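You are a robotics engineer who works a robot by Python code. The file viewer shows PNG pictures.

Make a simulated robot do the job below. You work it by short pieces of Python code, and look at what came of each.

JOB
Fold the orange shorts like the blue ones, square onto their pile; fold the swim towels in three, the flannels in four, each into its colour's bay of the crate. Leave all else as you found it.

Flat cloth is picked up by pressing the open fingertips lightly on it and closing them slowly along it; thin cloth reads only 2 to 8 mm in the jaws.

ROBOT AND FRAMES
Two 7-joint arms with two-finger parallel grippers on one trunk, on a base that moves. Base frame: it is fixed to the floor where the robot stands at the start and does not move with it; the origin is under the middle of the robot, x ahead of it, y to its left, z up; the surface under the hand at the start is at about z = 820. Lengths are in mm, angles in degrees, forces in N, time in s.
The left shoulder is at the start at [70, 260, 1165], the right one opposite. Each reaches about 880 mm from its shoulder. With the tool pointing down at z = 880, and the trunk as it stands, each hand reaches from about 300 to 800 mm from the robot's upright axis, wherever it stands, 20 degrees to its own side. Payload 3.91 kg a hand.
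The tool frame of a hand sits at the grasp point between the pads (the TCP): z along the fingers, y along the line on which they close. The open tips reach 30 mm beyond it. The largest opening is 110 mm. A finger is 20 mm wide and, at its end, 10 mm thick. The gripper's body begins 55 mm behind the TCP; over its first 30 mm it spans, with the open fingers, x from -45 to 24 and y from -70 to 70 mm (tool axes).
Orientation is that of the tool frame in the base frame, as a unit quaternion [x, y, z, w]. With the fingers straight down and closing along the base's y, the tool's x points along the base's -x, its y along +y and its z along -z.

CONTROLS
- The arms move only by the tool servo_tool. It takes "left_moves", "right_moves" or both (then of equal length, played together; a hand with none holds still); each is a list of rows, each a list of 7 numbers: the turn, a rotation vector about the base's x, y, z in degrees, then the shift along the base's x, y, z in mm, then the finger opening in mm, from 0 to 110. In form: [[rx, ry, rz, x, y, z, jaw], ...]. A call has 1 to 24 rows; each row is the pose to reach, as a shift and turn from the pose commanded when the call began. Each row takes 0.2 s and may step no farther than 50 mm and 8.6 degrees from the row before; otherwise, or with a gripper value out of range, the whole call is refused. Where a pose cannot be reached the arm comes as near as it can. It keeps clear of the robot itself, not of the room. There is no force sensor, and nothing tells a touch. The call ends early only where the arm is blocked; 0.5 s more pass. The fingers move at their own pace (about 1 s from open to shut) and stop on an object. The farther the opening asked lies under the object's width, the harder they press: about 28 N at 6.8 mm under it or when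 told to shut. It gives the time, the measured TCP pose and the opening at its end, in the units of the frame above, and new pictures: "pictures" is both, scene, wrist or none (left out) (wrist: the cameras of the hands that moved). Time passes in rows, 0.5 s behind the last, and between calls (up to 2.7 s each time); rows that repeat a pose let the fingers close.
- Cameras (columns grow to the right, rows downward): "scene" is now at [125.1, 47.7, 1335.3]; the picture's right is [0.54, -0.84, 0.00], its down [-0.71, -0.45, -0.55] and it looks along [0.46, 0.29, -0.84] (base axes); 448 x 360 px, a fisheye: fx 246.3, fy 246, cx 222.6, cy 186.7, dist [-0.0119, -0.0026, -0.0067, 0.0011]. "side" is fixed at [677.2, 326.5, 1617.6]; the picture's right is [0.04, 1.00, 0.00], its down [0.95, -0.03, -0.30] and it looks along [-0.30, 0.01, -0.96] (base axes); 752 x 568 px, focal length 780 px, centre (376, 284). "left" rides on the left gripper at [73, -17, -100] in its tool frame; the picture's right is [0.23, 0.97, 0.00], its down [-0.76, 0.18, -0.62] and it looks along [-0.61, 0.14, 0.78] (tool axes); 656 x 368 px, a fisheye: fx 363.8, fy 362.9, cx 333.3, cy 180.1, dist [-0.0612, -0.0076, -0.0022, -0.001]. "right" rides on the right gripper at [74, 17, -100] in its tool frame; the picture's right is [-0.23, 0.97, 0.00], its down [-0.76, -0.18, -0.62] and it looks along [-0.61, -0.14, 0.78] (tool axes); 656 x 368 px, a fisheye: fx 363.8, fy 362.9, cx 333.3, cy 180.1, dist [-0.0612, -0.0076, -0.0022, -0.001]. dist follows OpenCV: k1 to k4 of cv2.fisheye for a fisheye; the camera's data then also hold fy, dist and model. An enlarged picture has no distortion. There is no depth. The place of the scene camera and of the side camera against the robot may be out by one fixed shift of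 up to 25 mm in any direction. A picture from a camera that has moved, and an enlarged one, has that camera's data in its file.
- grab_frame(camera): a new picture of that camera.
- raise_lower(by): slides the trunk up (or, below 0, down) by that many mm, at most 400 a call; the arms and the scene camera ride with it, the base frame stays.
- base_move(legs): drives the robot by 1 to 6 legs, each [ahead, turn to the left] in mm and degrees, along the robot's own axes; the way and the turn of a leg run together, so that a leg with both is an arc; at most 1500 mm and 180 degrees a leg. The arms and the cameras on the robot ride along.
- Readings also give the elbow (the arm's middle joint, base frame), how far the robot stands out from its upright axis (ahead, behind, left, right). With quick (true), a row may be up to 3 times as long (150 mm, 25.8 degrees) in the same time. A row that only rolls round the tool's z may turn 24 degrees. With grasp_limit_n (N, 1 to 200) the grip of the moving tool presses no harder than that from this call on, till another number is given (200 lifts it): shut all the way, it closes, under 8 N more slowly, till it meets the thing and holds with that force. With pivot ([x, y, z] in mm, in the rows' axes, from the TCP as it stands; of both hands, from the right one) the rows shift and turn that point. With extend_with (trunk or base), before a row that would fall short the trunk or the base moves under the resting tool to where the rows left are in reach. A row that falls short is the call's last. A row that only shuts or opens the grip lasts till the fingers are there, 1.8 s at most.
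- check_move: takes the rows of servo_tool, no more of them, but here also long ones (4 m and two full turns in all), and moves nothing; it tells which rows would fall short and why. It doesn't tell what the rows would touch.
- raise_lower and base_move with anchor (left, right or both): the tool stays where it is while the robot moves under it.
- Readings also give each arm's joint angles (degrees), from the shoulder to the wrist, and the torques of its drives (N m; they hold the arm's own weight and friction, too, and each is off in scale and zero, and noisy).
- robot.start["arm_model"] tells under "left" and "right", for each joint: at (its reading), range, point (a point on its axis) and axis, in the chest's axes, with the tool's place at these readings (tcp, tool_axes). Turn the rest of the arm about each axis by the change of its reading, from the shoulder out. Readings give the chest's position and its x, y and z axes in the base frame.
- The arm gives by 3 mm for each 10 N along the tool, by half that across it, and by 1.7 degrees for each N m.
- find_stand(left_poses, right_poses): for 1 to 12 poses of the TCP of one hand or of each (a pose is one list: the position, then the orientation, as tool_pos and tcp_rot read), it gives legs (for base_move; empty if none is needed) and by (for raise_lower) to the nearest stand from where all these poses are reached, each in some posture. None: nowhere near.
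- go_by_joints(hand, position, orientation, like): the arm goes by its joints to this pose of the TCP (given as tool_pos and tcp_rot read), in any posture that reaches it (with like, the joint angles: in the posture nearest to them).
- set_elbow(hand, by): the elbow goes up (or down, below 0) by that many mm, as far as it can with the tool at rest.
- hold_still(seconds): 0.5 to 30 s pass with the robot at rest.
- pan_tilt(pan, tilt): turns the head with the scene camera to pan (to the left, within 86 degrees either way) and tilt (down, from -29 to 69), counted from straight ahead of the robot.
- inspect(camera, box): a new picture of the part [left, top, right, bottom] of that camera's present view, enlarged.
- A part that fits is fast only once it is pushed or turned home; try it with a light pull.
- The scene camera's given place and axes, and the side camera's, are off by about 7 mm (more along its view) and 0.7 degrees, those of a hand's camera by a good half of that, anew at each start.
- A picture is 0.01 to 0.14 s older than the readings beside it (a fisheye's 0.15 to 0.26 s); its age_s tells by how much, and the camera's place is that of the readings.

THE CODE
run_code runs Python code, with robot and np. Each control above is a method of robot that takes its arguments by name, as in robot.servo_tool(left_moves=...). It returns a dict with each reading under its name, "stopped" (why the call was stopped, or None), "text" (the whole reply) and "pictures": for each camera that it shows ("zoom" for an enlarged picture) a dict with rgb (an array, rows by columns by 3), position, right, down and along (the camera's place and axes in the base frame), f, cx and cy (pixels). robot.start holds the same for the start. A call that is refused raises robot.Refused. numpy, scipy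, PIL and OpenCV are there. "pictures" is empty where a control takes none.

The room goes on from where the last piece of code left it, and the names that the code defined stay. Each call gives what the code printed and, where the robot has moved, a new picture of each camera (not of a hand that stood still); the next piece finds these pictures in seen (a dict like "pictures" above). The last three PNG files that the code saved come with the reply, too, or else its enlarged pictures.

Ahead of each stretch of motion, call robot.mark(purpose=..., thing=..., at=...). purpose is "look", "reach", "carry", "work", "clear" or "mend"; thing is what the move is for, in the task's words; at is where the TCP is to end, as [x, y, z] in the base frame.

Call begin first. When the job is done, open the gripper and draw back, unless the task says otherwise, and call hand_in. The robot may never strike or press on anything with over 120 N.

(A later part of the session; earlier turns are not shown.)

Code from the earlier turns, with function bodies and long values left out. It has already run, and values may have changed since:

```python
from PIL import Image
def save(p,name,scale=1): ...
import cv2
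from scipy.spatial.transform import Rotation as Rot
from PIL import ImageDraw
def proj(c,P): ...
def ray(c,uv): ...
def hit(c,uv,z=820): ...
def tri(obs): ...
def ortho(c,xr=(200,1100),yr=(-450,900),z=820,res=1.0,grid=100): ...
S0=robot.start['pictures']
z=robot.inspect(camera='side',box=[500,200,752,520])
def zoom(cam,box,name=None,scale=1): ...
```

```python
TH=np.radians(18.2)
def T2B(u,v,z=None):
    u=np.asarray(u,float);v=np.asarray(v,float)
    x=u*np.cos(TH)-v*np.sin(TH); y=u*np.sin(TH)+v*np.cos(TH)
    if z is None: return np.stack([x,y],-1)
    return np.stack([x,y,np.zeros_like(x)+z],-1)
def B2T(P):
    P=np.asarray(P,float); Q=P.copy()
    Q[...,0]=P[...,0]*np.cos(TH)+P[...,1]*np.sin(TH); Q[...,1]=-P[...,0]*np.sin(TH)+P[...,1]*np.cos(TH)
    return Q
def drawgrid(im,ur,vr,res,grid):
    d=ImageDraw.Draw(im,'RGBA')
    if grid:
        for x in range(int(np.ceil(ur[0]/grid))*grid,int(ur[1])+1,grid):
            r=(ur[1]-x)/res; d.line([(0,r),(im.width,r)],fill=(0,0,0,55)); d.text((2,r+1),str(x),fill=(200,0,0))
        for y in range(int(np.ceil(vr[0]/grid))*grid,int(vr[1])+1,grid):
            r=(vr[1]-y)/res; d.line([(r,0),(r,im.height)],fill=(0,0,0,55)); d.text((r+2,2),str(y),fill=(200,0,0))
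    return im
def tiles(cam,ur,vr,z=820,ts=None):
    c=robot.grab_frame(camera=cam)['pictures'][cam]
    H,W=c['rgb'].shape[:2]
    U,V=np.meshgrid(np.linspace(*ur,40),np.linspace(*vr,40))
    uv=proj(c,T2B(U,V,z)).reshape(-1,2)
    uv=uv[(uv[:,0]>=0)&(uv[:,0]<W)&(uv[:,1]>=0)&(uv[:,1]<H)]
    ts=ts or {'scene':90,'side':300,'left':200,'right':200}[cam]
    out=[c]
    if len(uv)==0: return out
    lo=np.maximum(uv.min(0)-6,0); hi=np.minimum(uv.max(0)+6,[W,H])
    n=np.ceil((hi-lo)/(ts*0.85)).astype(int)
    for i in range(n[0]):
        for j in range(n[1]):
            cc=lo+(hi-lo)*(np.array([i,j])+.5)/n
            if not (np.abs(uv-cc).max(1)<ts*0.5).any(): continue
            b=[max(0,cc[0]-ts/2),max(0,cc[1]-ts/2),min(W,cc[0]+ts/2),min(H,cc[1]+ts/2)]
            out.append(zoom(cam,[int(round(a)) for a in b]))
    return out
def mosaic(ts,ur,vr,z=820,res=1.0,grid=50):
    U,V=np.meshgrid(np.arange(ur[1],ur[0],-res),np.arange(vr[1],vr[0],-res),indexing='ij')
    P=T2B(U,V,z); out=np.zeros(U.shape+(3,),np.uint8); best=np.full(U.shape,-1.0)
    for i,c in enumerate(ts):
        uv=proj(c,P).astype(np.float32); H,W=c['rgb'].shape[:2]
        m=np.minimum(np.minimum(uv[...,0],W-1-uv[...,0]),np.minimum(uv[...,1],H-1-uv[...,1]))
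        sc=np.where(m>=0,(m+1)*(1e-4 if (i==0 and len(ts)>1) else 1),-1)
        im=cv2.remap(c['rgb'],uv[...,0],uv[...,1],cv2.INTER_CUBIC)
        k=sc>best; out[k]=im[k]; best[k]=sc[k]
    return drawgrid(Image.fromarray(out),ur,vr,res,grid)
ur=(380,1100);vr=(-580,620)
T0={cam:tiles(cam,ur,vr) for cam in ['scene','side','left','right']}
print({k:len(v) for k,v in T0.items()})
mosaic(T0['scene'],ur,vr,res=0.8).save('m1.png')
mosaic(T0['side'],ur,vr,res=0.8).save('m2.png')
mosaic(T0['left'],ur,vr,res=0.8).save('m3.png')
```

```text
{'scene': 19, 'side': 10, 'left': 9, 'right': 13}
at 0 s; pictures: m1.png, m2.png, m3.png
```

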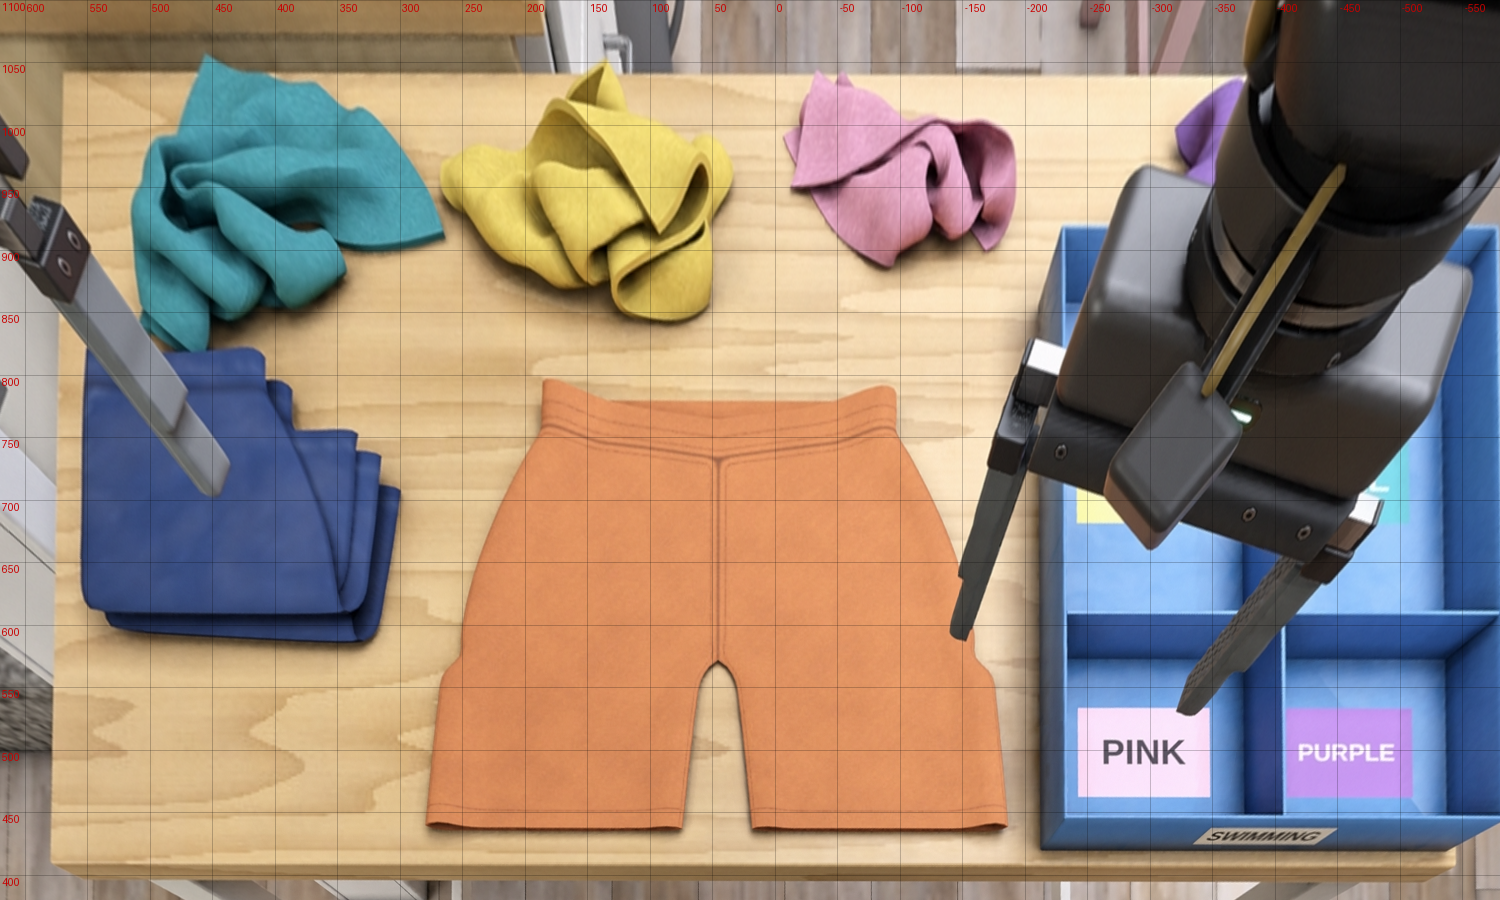

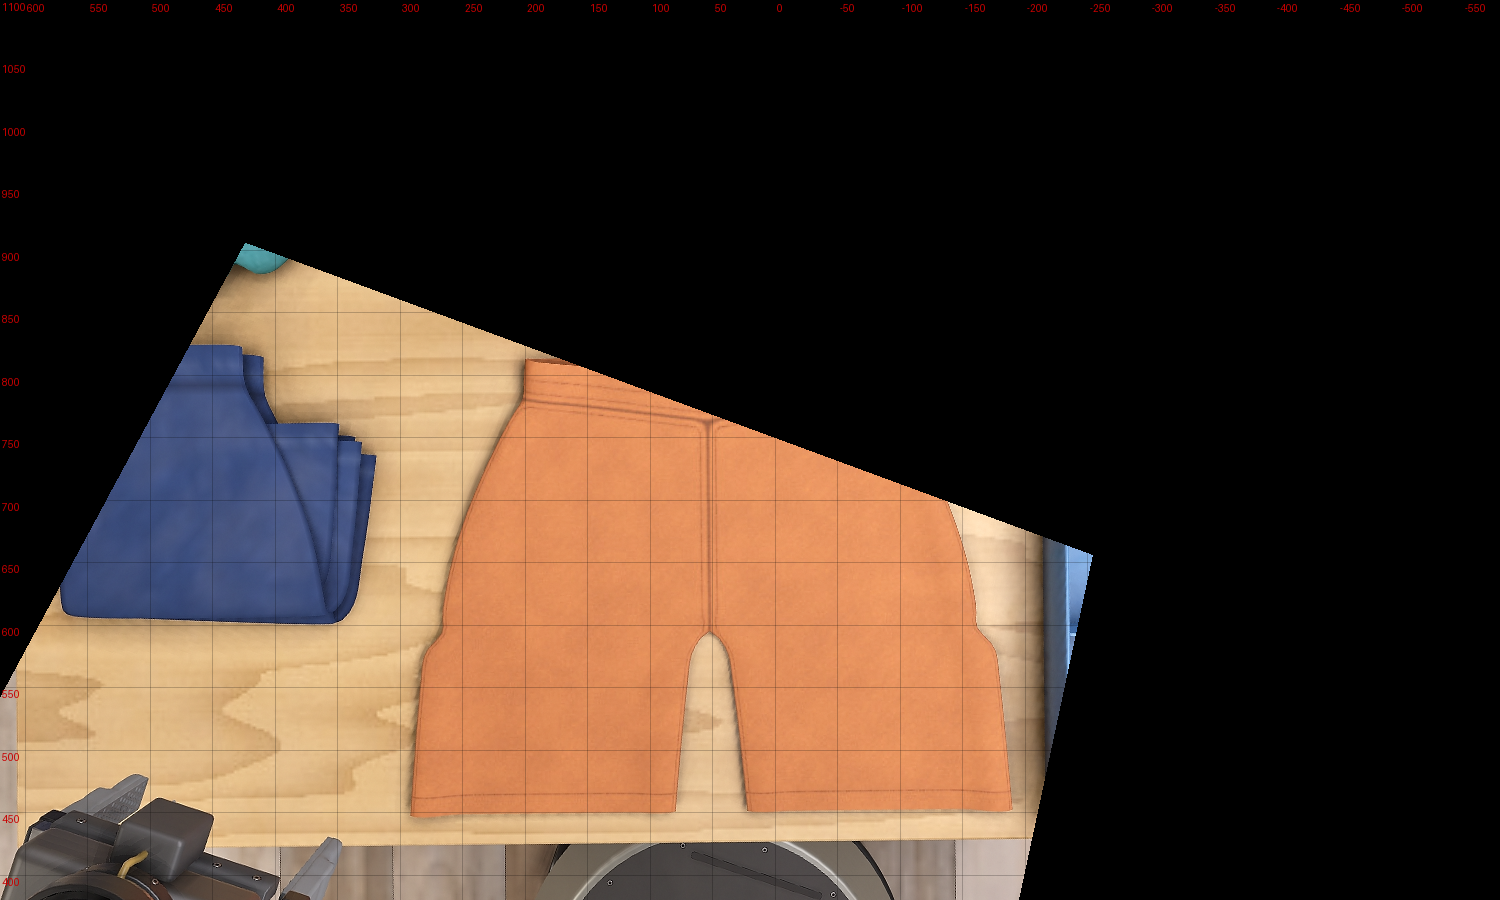

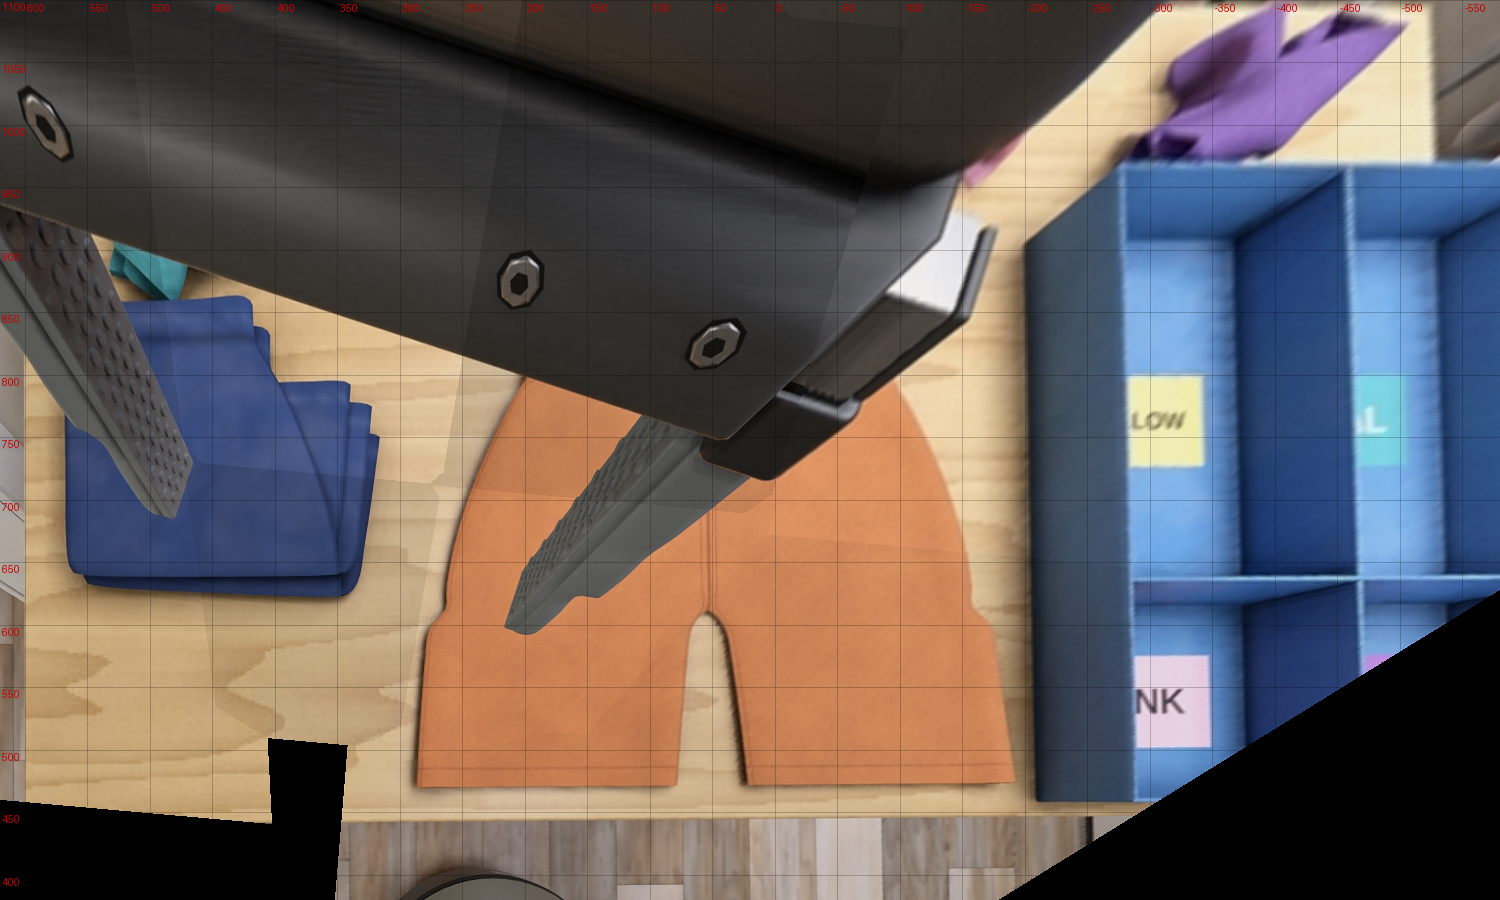

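```python
def tool2base(pos,q,p):
    return np.asarray(pos)+Rot.from_quat(q).apply(p)
st=robot.start
def fingerpts(pos,q,w):
    return {(sy,sx,o):tool2base(pos,q,[sx*10,sy*(w/2+o*10),30]) for sy in(1,-1) for sx in (1,-1) for o in (0,1)}
FP={h:fingerpts(st[h+'_tool_pos'],st[h+'_tcp_rot'],st[h+'_width']) for h in ['left','right']}
def fz(cam,h,sy,half):
    P=np.mean([v for k,v in FP[h].items() if k[0]==sy],0)
    uv=proj(S0[cam],P); H,W=S0[cam]['rgb'].shape[:2]
    b=[int(max(0,uv[0]-half)),int(max(0,uv[1]-half)),int(min(W,uv[0]+half)),int(min(H,uv[1]+half))]
    c=zoom(cam,b)
    uvz=proj(c,P)
    r=125
    x0=int(np.clip(uvz[0]-r,0,c['rgb'].shape[1]-2*r));y0=int(np.clip(uvz[1]-r,0,c['rgb'].shape[0]-2*r))
    c=dict(c); c['rgb']=cv2.resize(c['rgb'][y0:y0+2*r,x0:x0+2*r],None,fx=2,fy=2,interpolation=cv2.INTER_CUBIC)
    c['cx']=(c['cx']-x0+.5)*2-.5;c['cy']=(c['cy']-y0+.5)*2-.5;c['f']*=2
    if 'fy' in c: c['fy']*=2
    im=Image.fromarray(c['rgb']);d=ImageDraw.Draw(im)
    for k,v in FP[h].items():
        if k[0]==sy:
            p=proj(c,v); d.ellipse([p[0]-2,p[1]-2,p[0]+2,p[1]+2],fill=(255,0,0) if k[2]==0 else (0,255,0)); d.text((p[0]+3,p[1]),str(k[1]),fill=(255,255,0))
    d.text((3,3),f'{cam} {h} {sy}',fill=(255,0,0))
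    return c,im
def sheet(ims,n,name):
    w=max(i.width for i in ims);h=max(i.height for i in ims)
    o=Image.new('RGB',(w*n,h*((len(ims)+n-1)//n)))
    for k,i in enumerate(ims): o.paste(i,((k%n)*w,(k//n)*h))
    o.save(name)
FZ={}
ims=[]
for a in [('scene','left',1,38),('scene','left',-1,38),('scene','right',1,38),('scene','right',-1,38),('side','left',1,70),('side','left',-1,70)]:
    c,im=fz(*a); FZ[a[:3]]=c; ims.append(im)
sheet(ims,3,'f1.png')
ims=[]
for a in [('left','left',1,90),('left','left',-1,90),('side','right',1,70),('right','right',1,90),('right','right',-1,90)]:
    c,im=fz(*a); FZ[a[:3]]=c; ims.append(im)
sheet(ims,3,'f2.png')
mosaic(T0['right'],ur,vr,res=0.8).save('m3.png')
```

```text
at 0 s; pictures: f1.png, f2.png, m3.png
```

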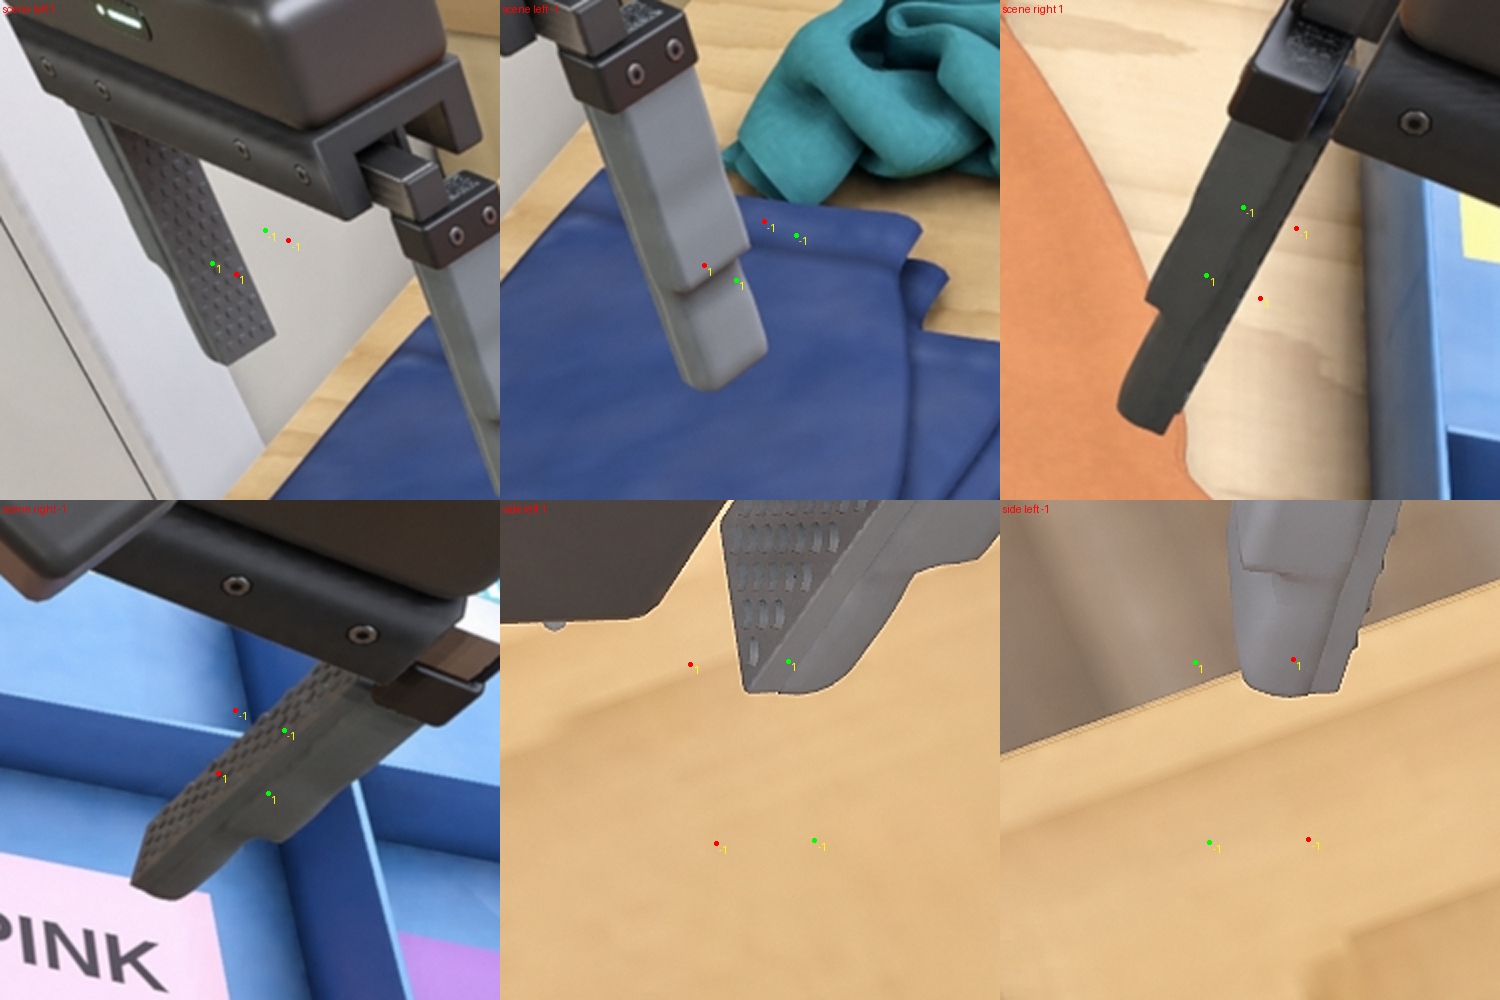

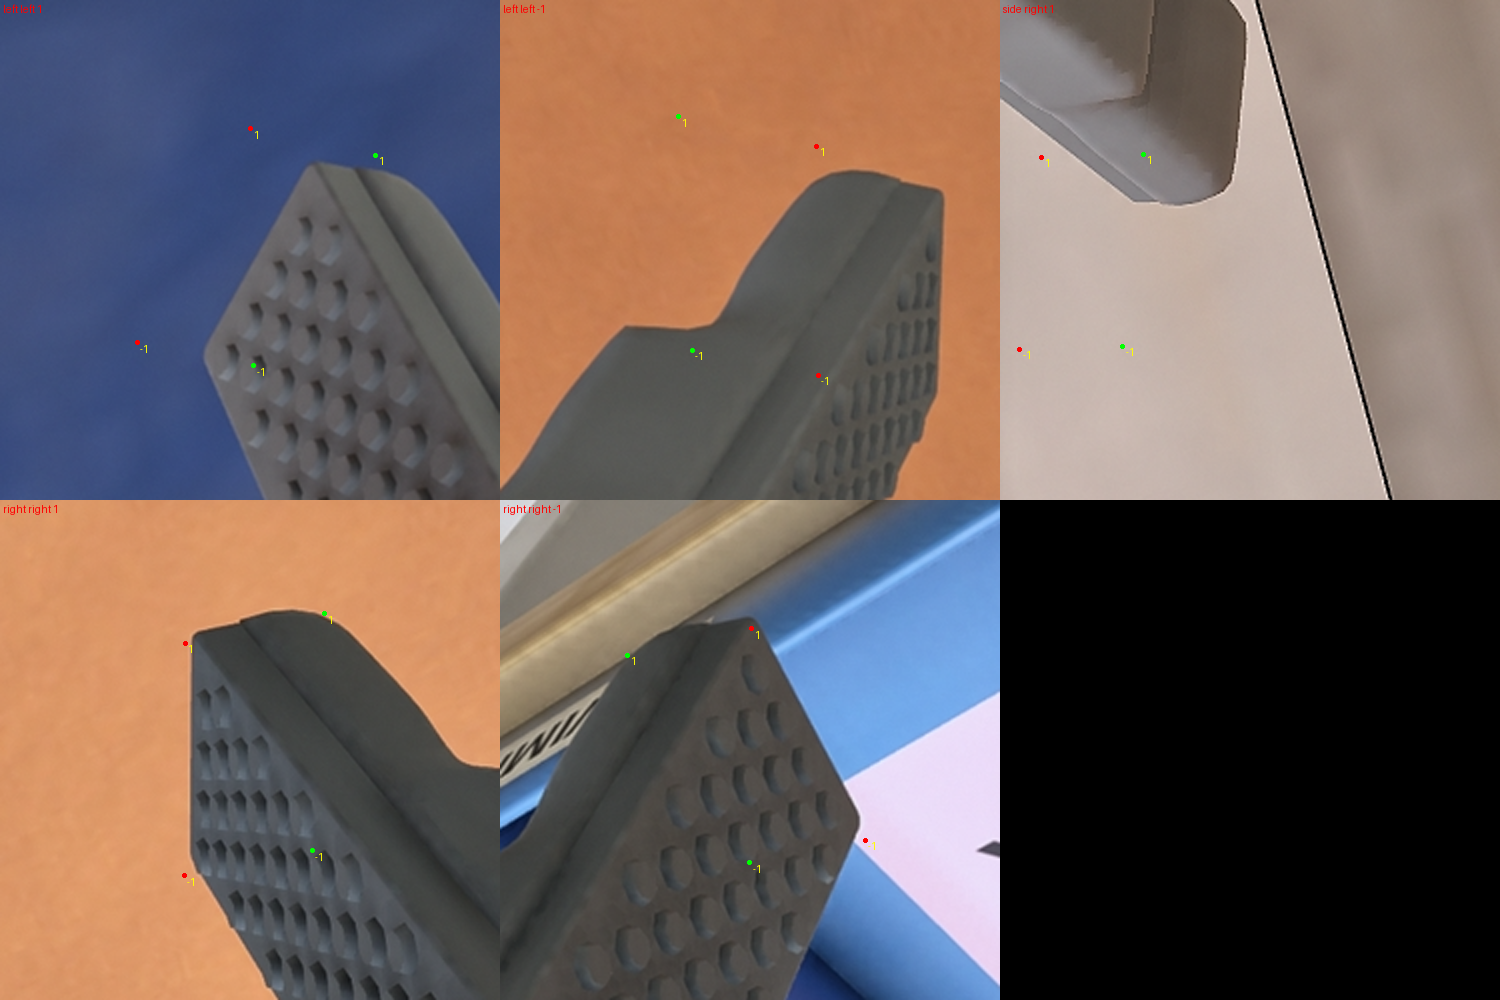

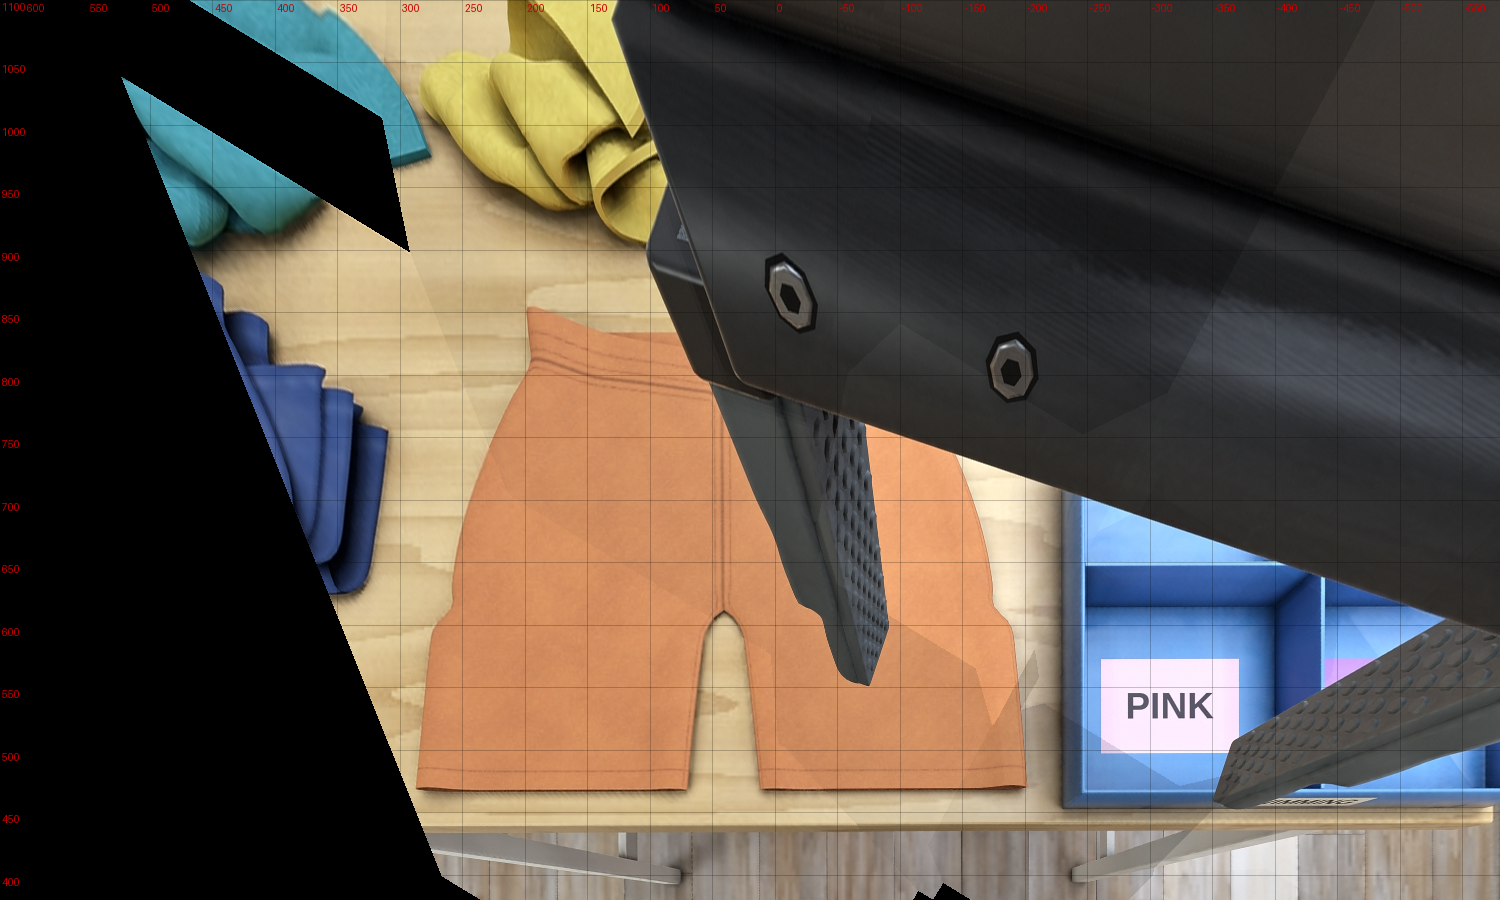

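```python
from scipy.optimize import least_squares
CAMS=['scene','side','left','right']
def axes(c): return np.stack([c['right'],c['down'],c['along']],1)
fo=[(('scene','left',1),1,(228,366)),(('scene','left',1),-1,(275,336)),(('scene','right',1),1,(164,435)),(('scene','right',-1),1,(130,384)),(('scene','right',-1),-1,(146,325)),
(('side','left',1),-1,(245,193)),(('side','left',-1),-1,(339,191)),(('side','right',1),-1,(133,203)),
(('left','left',1),1,(316,161)),(('left','left',1),-1,(203,357)),(('left','left',-1),1,(444,191)),(('left','left',-1),-1,(437,392)),
(('right','right',1),1,(193,133)),(('right','right',1),-1,(190,360)),(('right','right',-1),1,(254,116)),(('right','right',-1),-1,(361,323))]
FO=[(k[0],k[1],k[2],sx,ray(FZ[k],np.array(uv,float))) for k,sx,uv in fo]
pts={'A':dict(scene=(426,823),side=(411,816),left=(417,787),right=(416,788)),
'B':dict(scene=(682,827),side=(675,812),left=(677,785),right=(687,789)),
'C':dict(scene=(752,827),side=(748,811),left=(747,784),right=(760,788)),
'D':dict(scene=(1007,824),side=(1012,810),left=(1015,782),right=(1026,786)),
'cr':dict(scene=(718,660),side=(710,631),left=(707,611),right=(724,610)),
'wl':dict(scene=(543,379),side=(525,360),right=(528,307)),
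'b1':dict(scene=(357,432),side=(339,424),left=(350,382),right=(325,366)),
'b2':dict(scene=(381,454),side=(362,443),left=(372,405),right=(353,392)),
'b3':dict(scene=(401,489),side=(376,455),left=(380,436),right=(388,430)),
'pk1':dict(scene=(1210,797),left=(1211,747),right=(1239,753)),
'pk2':dict(scene=(1078,708),right=(1101,659)),
'cb':dict(scene=(1041,850),left=(1036,801),right=(1062,807)),
'ct':dict(scene=(1067,817),left=(1135,800),right=(1085,791)),
'cd':dict(scene=(1066,612),left=(1131,578),right=(1085,564)),
'cf':dict(scene=(1063,226),left=(1122,164)),
'tl':dict(scene=(445,237),right=(431,156)),
'yl':dict(scene=(660,235),right=(633,138)),
}
def m2ray(cam,px,ur=(380,1100),vr=(-580,620),res=0.8,z=820):
    P=T2B(ur[1]-res*px[1],vr[1]-res*px[0],z); d=P-S0[cam]['position']; return d/np.linalg.norm(d)
PO=[(n,cam,m2ray(cam,px)) for n,o in pts.items() for cam,px in o.items()]
names=list(pts)
def campar(x,cam):
    i=CAMS.index(cam); return S0[cam]['position']+x[6*i:6*i+3], Rot.from_rotvec(np.radians(x[6*i+3:6*i+6]))
def rres(x,cam,d,P):
    p,R=campar(x,cam); d=R.apply(d); e=P-p; return e-d*(e*d).sum(-1,keepdims=True)
GR=[]
def resid(x):
    r=[]
    for cam,h,sy,sx,d in FO:
        P=tool2base(st[h+'_tool_pos'],st[h+'_tcp_rot'],[sx*9.7,sy*55,29.8])
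        r.append(rres(x,cam,d,P)/(0.4 if cam==h else 0.8))
    for n,cam,d in PO:
        i=25+3*names.index(n); r.append(rres(x,cam,d,x[i:i+3])/1.2)
    for ca,cb,da,db in GR:
        pa,Ra=campar(x,ca);pb,Rb=campar(x,cb);a=Ra.apply(da);b=Rb.apply(db)
        A=pa+a*((x[24]-pa[2])/a[:,2])[:,None];B=pb+b*((x[24]-pb[2])/b[:,2])[:,None]
        r.append(((A-B)[:,:2]/1.5).ravel())
    for i,cam in enumerate(CAMS):
        r.append(x[6*i:6*i+3]/(15 if i<2 else 3)); r.append(x[6*i+3:6*i+6]/(0.5 if i<2 else 0.35))
    r.append([(x[24]-820)/10])
    return np.concatenate(r)
x0=np.concatenate([np.zeros(24),[820]]+[T2B(1100-.8*pts[n]['scene'][1],620-.8*pts[n]['scene'][0],825) for n in names])
sol=least_squares(resid,x0,loss='soft_l1'); x=sol.x
np.set_printoptions(precision=1,suppress=True,linewidth=150)
for i,cam in enumerate(CAMS): print(cam,x[6*i:6*i+3],np.round(x[6*i+3:6*i+6],2).tolist())
for i,n in enumerate(names): print(n,B2T(x[25+3*i:28+3*i]),[(cam,round(float(np.linalg.norm(rres(x,cam,d,x[25+3*i:28+3*i]))),1)) for m,cam,d in PO if m==n])
print(np.linalg.norm(resid(x)[:48].reshape(-1,3),axis=1))
```

```text
scene [16.4 -6.3 20.3] [0.14, -0.41, 0.5]
side [13.2 -8.1  6.3] [0.07, -0.42, -0.23]
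left [-4.  -7.8  4.8] [-0.22, -0.26, -0.05]
right [ 2.  -0.5  0.9] [-0.12, 0.44, 0.24]
A [465.2 278.8 827.5] [('scene', 0.6), ('side', 0.1), ('left', 0.2), ('right', 0.5)]
B [466.4  68.4 823.6] [('scene', 0.4), ('side', 0.3), ('left', 0.3), ('right', 0.5)]
C [467.2  10.5 823.1] [('scene', 0.4), ('side', 0.9), ('left', 0.7), ('right', 0.1)]
D [ 468.4 -199.4  828.2] [('scene', 0.4), ('side', 0.6), ('left', 0.4), ('right', 0.3)]
cr [609.5  40.1 819.8] [('scene', 0.3), ('side', 0.8), ('left', 0.7), ('right', 0.4)]
wl [828.4 184.8 833.5] [('scene', 0.2), ('side', 1.5), ('right', 1.3)]
b1 [777.3 332.2 838.4] [('scene', 0.8), ('side', 0.1), ('left', 0.4), ('right', 0.6)]
b2 [762.2 314.9 835.6] [('scene', 0.3), ('side', 0.1), ('left', 0.3), ('right', 0.1)]
b3 [752.1 308.  819.4] [('scene', 0.2), ('side', 0.7), ('left', 0.8), ('right', 0.7)]
pk1 [ 497.2 -370.8  821.3] [('scene', 0.2), ('left', 0.3), ('right', 0.3)]
pk2 [ 571.8 -260.8  820.1] [('scene', 0.3), ('right', 0.3)]
cb [ 453.6 -231.1  818.5] [('scene', 0.6), ('left', 0.2), ('right', 0.8)]
ct [ 454.5 -233.2  861.5] [('scene', 0.1), ('left', 0.1), ('right', 0.2)]
cd [ 614.6 -232.3  860.5] [('scene', 0.2), ('left', 0.6), ('right', 0.4)]
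cf [ 915.9 -228.   860.9] [('scene', 0.1), ('left', 0.1)]
tl [968.3 274.1 818.5] [('scene', 0.2), ('right', 0.2)]
yl [907.5  85.1 860.5] [('scene', 0.4), ('right', 0.4)]
[0.9 0.7 0.8 0.6 0.6 0.6 1.4 1.1 0.5 0.2 0.5 1.  0.3 0.5 0.4 0.3]
at 0 s; pictures: none, as the robot has not moved
```

```python
CAL={}
for i,cam in enumerate(CAMS):
    A=axes(S0[cam]); CAL[cam]=dict(dp=A.T@x[6*i:6*i+3],dr=A.T@x[6*i+3:6*i+6])
KP={n:x[25+3*i:28+3*i].copy() for i,n in enumerate(names)}
def fix(c,cam,parent=None):
    A=axes(parent or c); o=dict(c); R=Rot.from_rotvec(np.radians(A@CAL[cam]['dr']))
    o['position']=np.asarray(c['position'])+A@CAL[cam]['dp']
    for k in ('right','down','along'):
        o[k]=R.apply(c[k]); o[k]/=np.linalg.norm(o[k])
    return o
def fixall(ts,cam): return [fix(c,cam,ts[0]) for c in ts]
ZT=818
F0={cam:fixall(T0[cam],cam) for cam in CAMS}
mosaic(F0['scene'],(400,1120),(-600,600),z=ZT,res=0.8).save('m1.png')
a=mosaic(F0['left'],(580,900),(280,600),z=842,res=0.5);b=mosaic(F0['side'],(580,900),(280,600),z=842,res=0.5);c=mosaic(F0['scene'],(580,900),(280,600),z=842,res=0.5)
sheet([a,b,c],3,'m2.png')
c1=zoom('scene',[140,160,200,205]);c2=zoom('right',[300,20,400,110]);c3=zoom('right',[590,130,656,210]);c4=zoom('side',[440,500,520,568])
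sheet([Image.fromarray(c['rgb']) for c in (c1,c2,c3,c4)],2,'m3.png')
```

```text
at 0 s; pictures: m1.png, m2.png, m3.png
```

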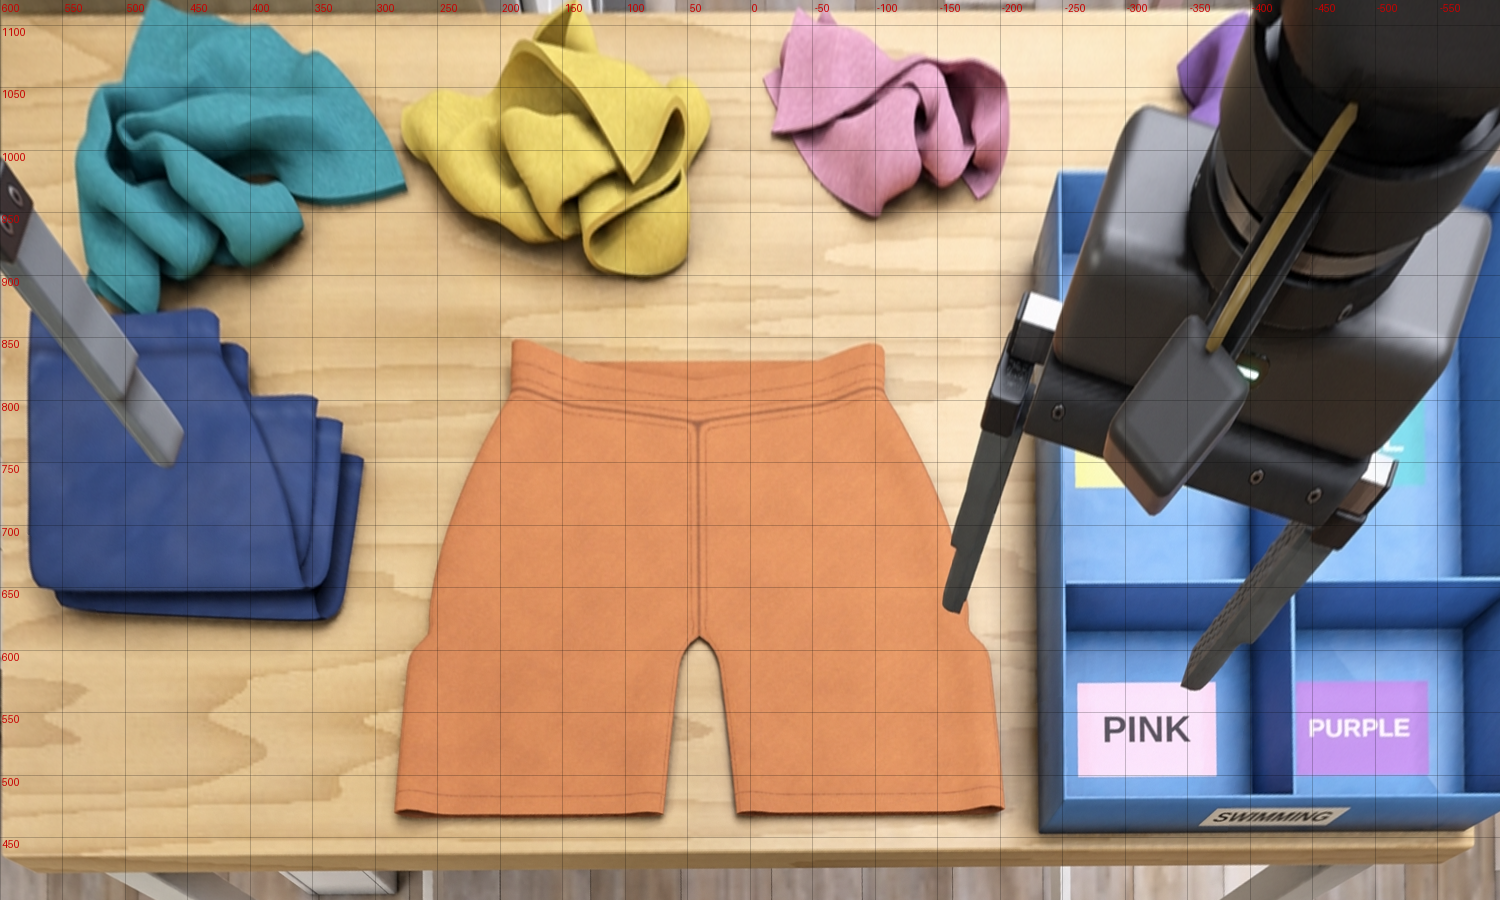

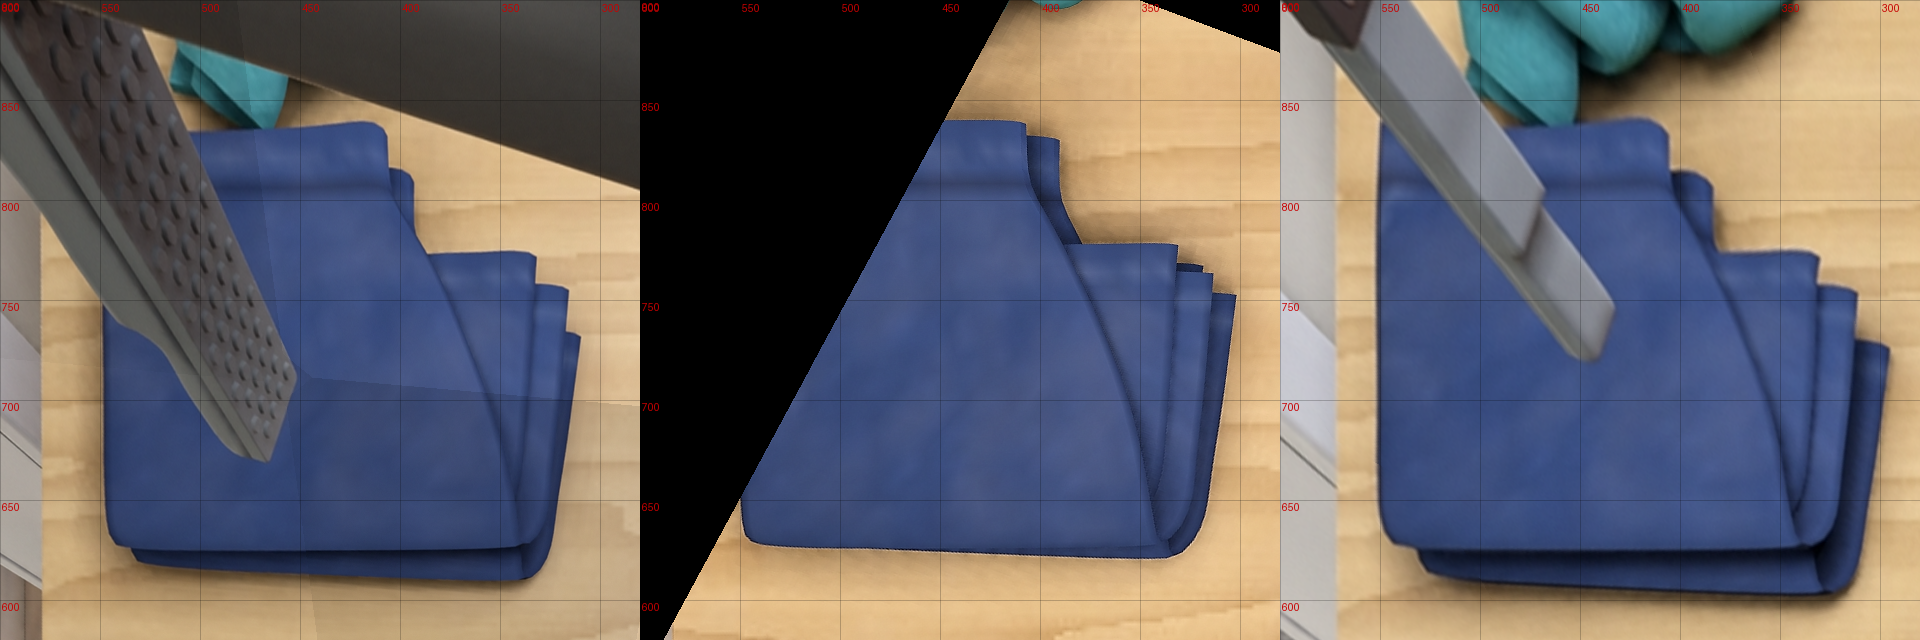

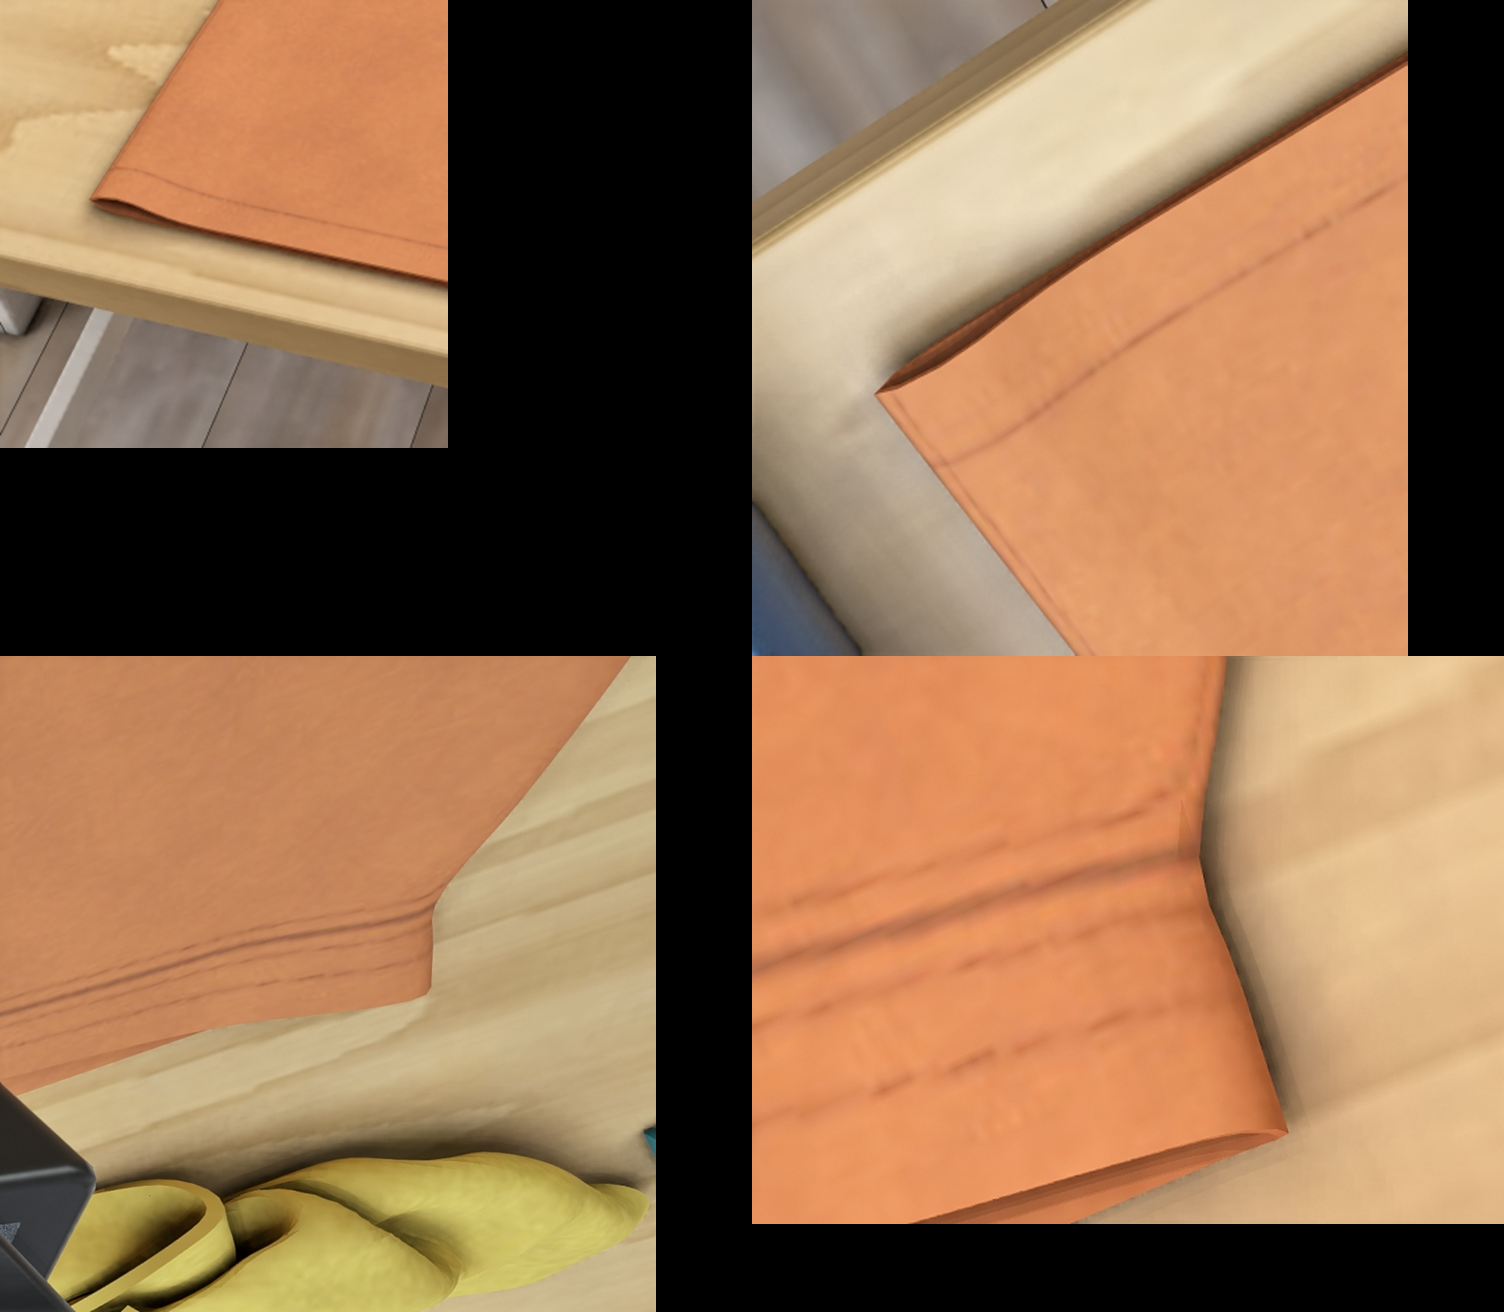

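```python
AM=robot.start['arm_model']
def rod(a,t):
    K=np.array([[0,-a[2],a[1]],[a[2],0,-a[0]],[-a[1],a[0],0]]); return np.eye(3)+np.sin(t)*K+(1-np.cos(t))*K@K
MD={h:dict(at=np.array(m['at']),rg=np.array(m['range']),pt=np.array(m['point']),ax=np.array(m['axis'])/np.linalg.norm(m['axis'],axis=1,keepdims=True),tcp=np.array(m['tcp']),R=np.array(m['tool_axes']).T) for h,m in AM.items()}
def fk(h,q,jac=False):
    m=MD[h];R=np.eye(3);t=np.zeros(3);P=[];A=[]
    for i in range(7):
        P.append(R@m['pt'][i]+t);A.append(R@m['ax'][i])
        Ri=rod(m['ax'][i],np.radians(q[i]-m['at'][i])); t=t+R@(m['pt'][i]-Ri@m['pt'][i]);R=R@Ri
    p=R@m['tcp']+t;Rt=R@m['R'];P=np.array(P);A=np.array(A)
    if jac: return p,Rt,P,np.vstack([np.cross(A,p-P).T,A.T*200])
    return p,Rt,P
def ik(h,p,R,q0,it=60,ns=0.15):
    m=MD[h];q=np.array(q0,float);lo,hi=m['rg'][:,0]+1,m['rg'][:,1]-1;mid=(lo+hi)/2;hw=(hi-lo)/2
    for k in range(it):
        pp,RR,P,J=fk(h,q,True)
        e=np.concatenate([p-pp,Rot.from_matrix(R@RR.T).as_rotvec()*200])
        n=np.linalg.norm(e)
        if n<0.3 and k>5: break
        if n>80: e*=80/n
        w=np.ones(7)
        for _ in range(2):
            Jw=J*w; Ji=Jw.T@np.linalg.inv(Jw@Jw.T+100*np.eye(6)); dq=Ji@e
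            if k<it-10:
                g=-((q-mid)/hw)**5*ns*w; dq=dq+g-Ji@(Jw@g)
            dq=np.degrees(dq*w); out=((q+dq<lo)|(q+dq>hi))
            if not out.any(): break
            w=np.where(out,0,w)
        q=np.clip(q+dq,lo,hi)
    pp,RR,P=fk(h,q)
    return q,np.linalg.norm(p-pp)+200*np.linalg.norm(Rot.from_matrix(R@RR.T).as_rotvec()),P
RD=Rot.from_quat([0,1,0,0])
def oriT(yaw=0,lean=0,ldir=0):
    """table-frame orientation: yaw (ccw, 0 = camera toward the table's front, closing along v); fingers lean by `lean` toward direction ldir (0=+u, 90=+v)"""
    a=np.radians(ldir); ax=np.array([np.sin(a),-np.cos(a),0])
    return Rot.from_rotvec(ax*np.radians(lean))*Rot.from_euler('z',yaw,degrees=True)*RD
RTB=Rot.from_euler('z',TH)
def inchest(stand,p,R):
    u,v,hd,cz=stand; Z=Rot.from_euler('z',-hd,degrees=True)
    return Z.apply(np.array(p,float)-[u,v,cz]),(Z*R).as_matrix()
rng=np.random.default_rng(0)
def iksolve(h,stand,p,R,n=8):
    pc,Rc=inchest(stand,p,R);m=MD[h];out=[]
    for k in range(n):
        q0=m['at'].copy() if k==0 else rng.uniform(m['rg'][:,0]*.8,m['rg'][:,1]*.8)
        q,e,P=ik(h,pc,Rc,q0)
        if e<3: out.append((min(np.min(q-m['rg'][:,0]),np.min(m['rg'][:,1]-q)),q,P[3]))
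    return sorted(out,key=lambda a:-a[0])
print(oriT(0,30,0).apply([0,0,1]))
for h in ['left','right']:
    print(h,'zero',fk(h,np.zeros(7))[0],fk(h,np.zeros(7))[1][:,2],fk(h,np.zeros(7))[2])
import time;t=time.time()
for h,sg in [('left',1),('right',-1)]:
  for xx,yy in [(250,150),(300,0),(450,150),(600,150),(680,150),(550,-100),(300,-200)]:
    r=iksolve(h,(0,0,0,1164),(xx,yy*sg,848),oriT(0),6)
    print(h,xx,yy*sg,[(round(a[0]),a[1].round().tolist(),a[2].round().tolist()) for a in r[:1]],len(r))
print(time.time()-t)
```

```text
[ 0.5  0.  -0.9]
left zero [  69.9  260.  -877.9] [ 0.  0. -1.] [[  69.8  187.5    0.1]
 [  69.8  259.9    0.1]
 [  69.8  260.  -113.4]
 [ 100.9  260.  -378.3]
 [  69.9  260.  -610.5]
 [  69.9  260.  -687.9]
 [  69.9  260.1 -742.9]]
right zero [  69.8 -260.2 -878. ] [ 0.  0. -1.] [[  69.8 -188.     0. ]
 [  69.8 -260.4   -0. ]
 [  69.9 -260.4 -113.6]
 [ 100.9 -260.3 -378.4]
 [  69.9 -260.2 -610.5]
 [  69.9 -260.3 -688. ]
 [  69.9 -260.2 -743. ]]
left 250 150 [] 0
left 300 0 [(8, [93.0, -8.0, -105.0, 125.0, -76.0, -6.0, -138.0], [440.0, 177.0, 11.0])] 1
left 450 150 [] 0
left 600 150 [(9, [93.0, 13.0, -107.0, 72.0, -75.0, 7.0, 150.0], [445.0, 319.0, 8.0])] 1
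left 680 150 [(12, [91.0, -3.0, -123.0, 32.0, -72.0, 28.0, 129.0], [447.0, 213.0, -10.0])] 4
left 550 -100 [] 0
left 300 -200 [] 0
right 250 -150 [] 0
right 300 0 [(12, [101.0, -11.0, -113.0, 126.0, -63.0, -5.0, -137.0], [431.0, -160.0, 60.0])] 1
right 450 -150 [(1, [116.0, 6.0, -146.0, 117.0, -33.0, 4.0, -171.0], [421.0, -283.0, 143.0])] 1
right 600 -150 [(6, [90.0, 14.0, -103.0, 71.0, -78.0, 5.0, 148.0], [445.0, -321.0, -4.0])] 1
right 680 -150 [(5, [52.0, -8.0, -9.0, 58.0, 6.0, -110.0, 6.0], [384.0, -204.0, -205.0])] 1
right 550 100 [] 0
right 300 200 [] 0
3.460394859313965
at 0 s; pictures: none, as the robot has not moved
```

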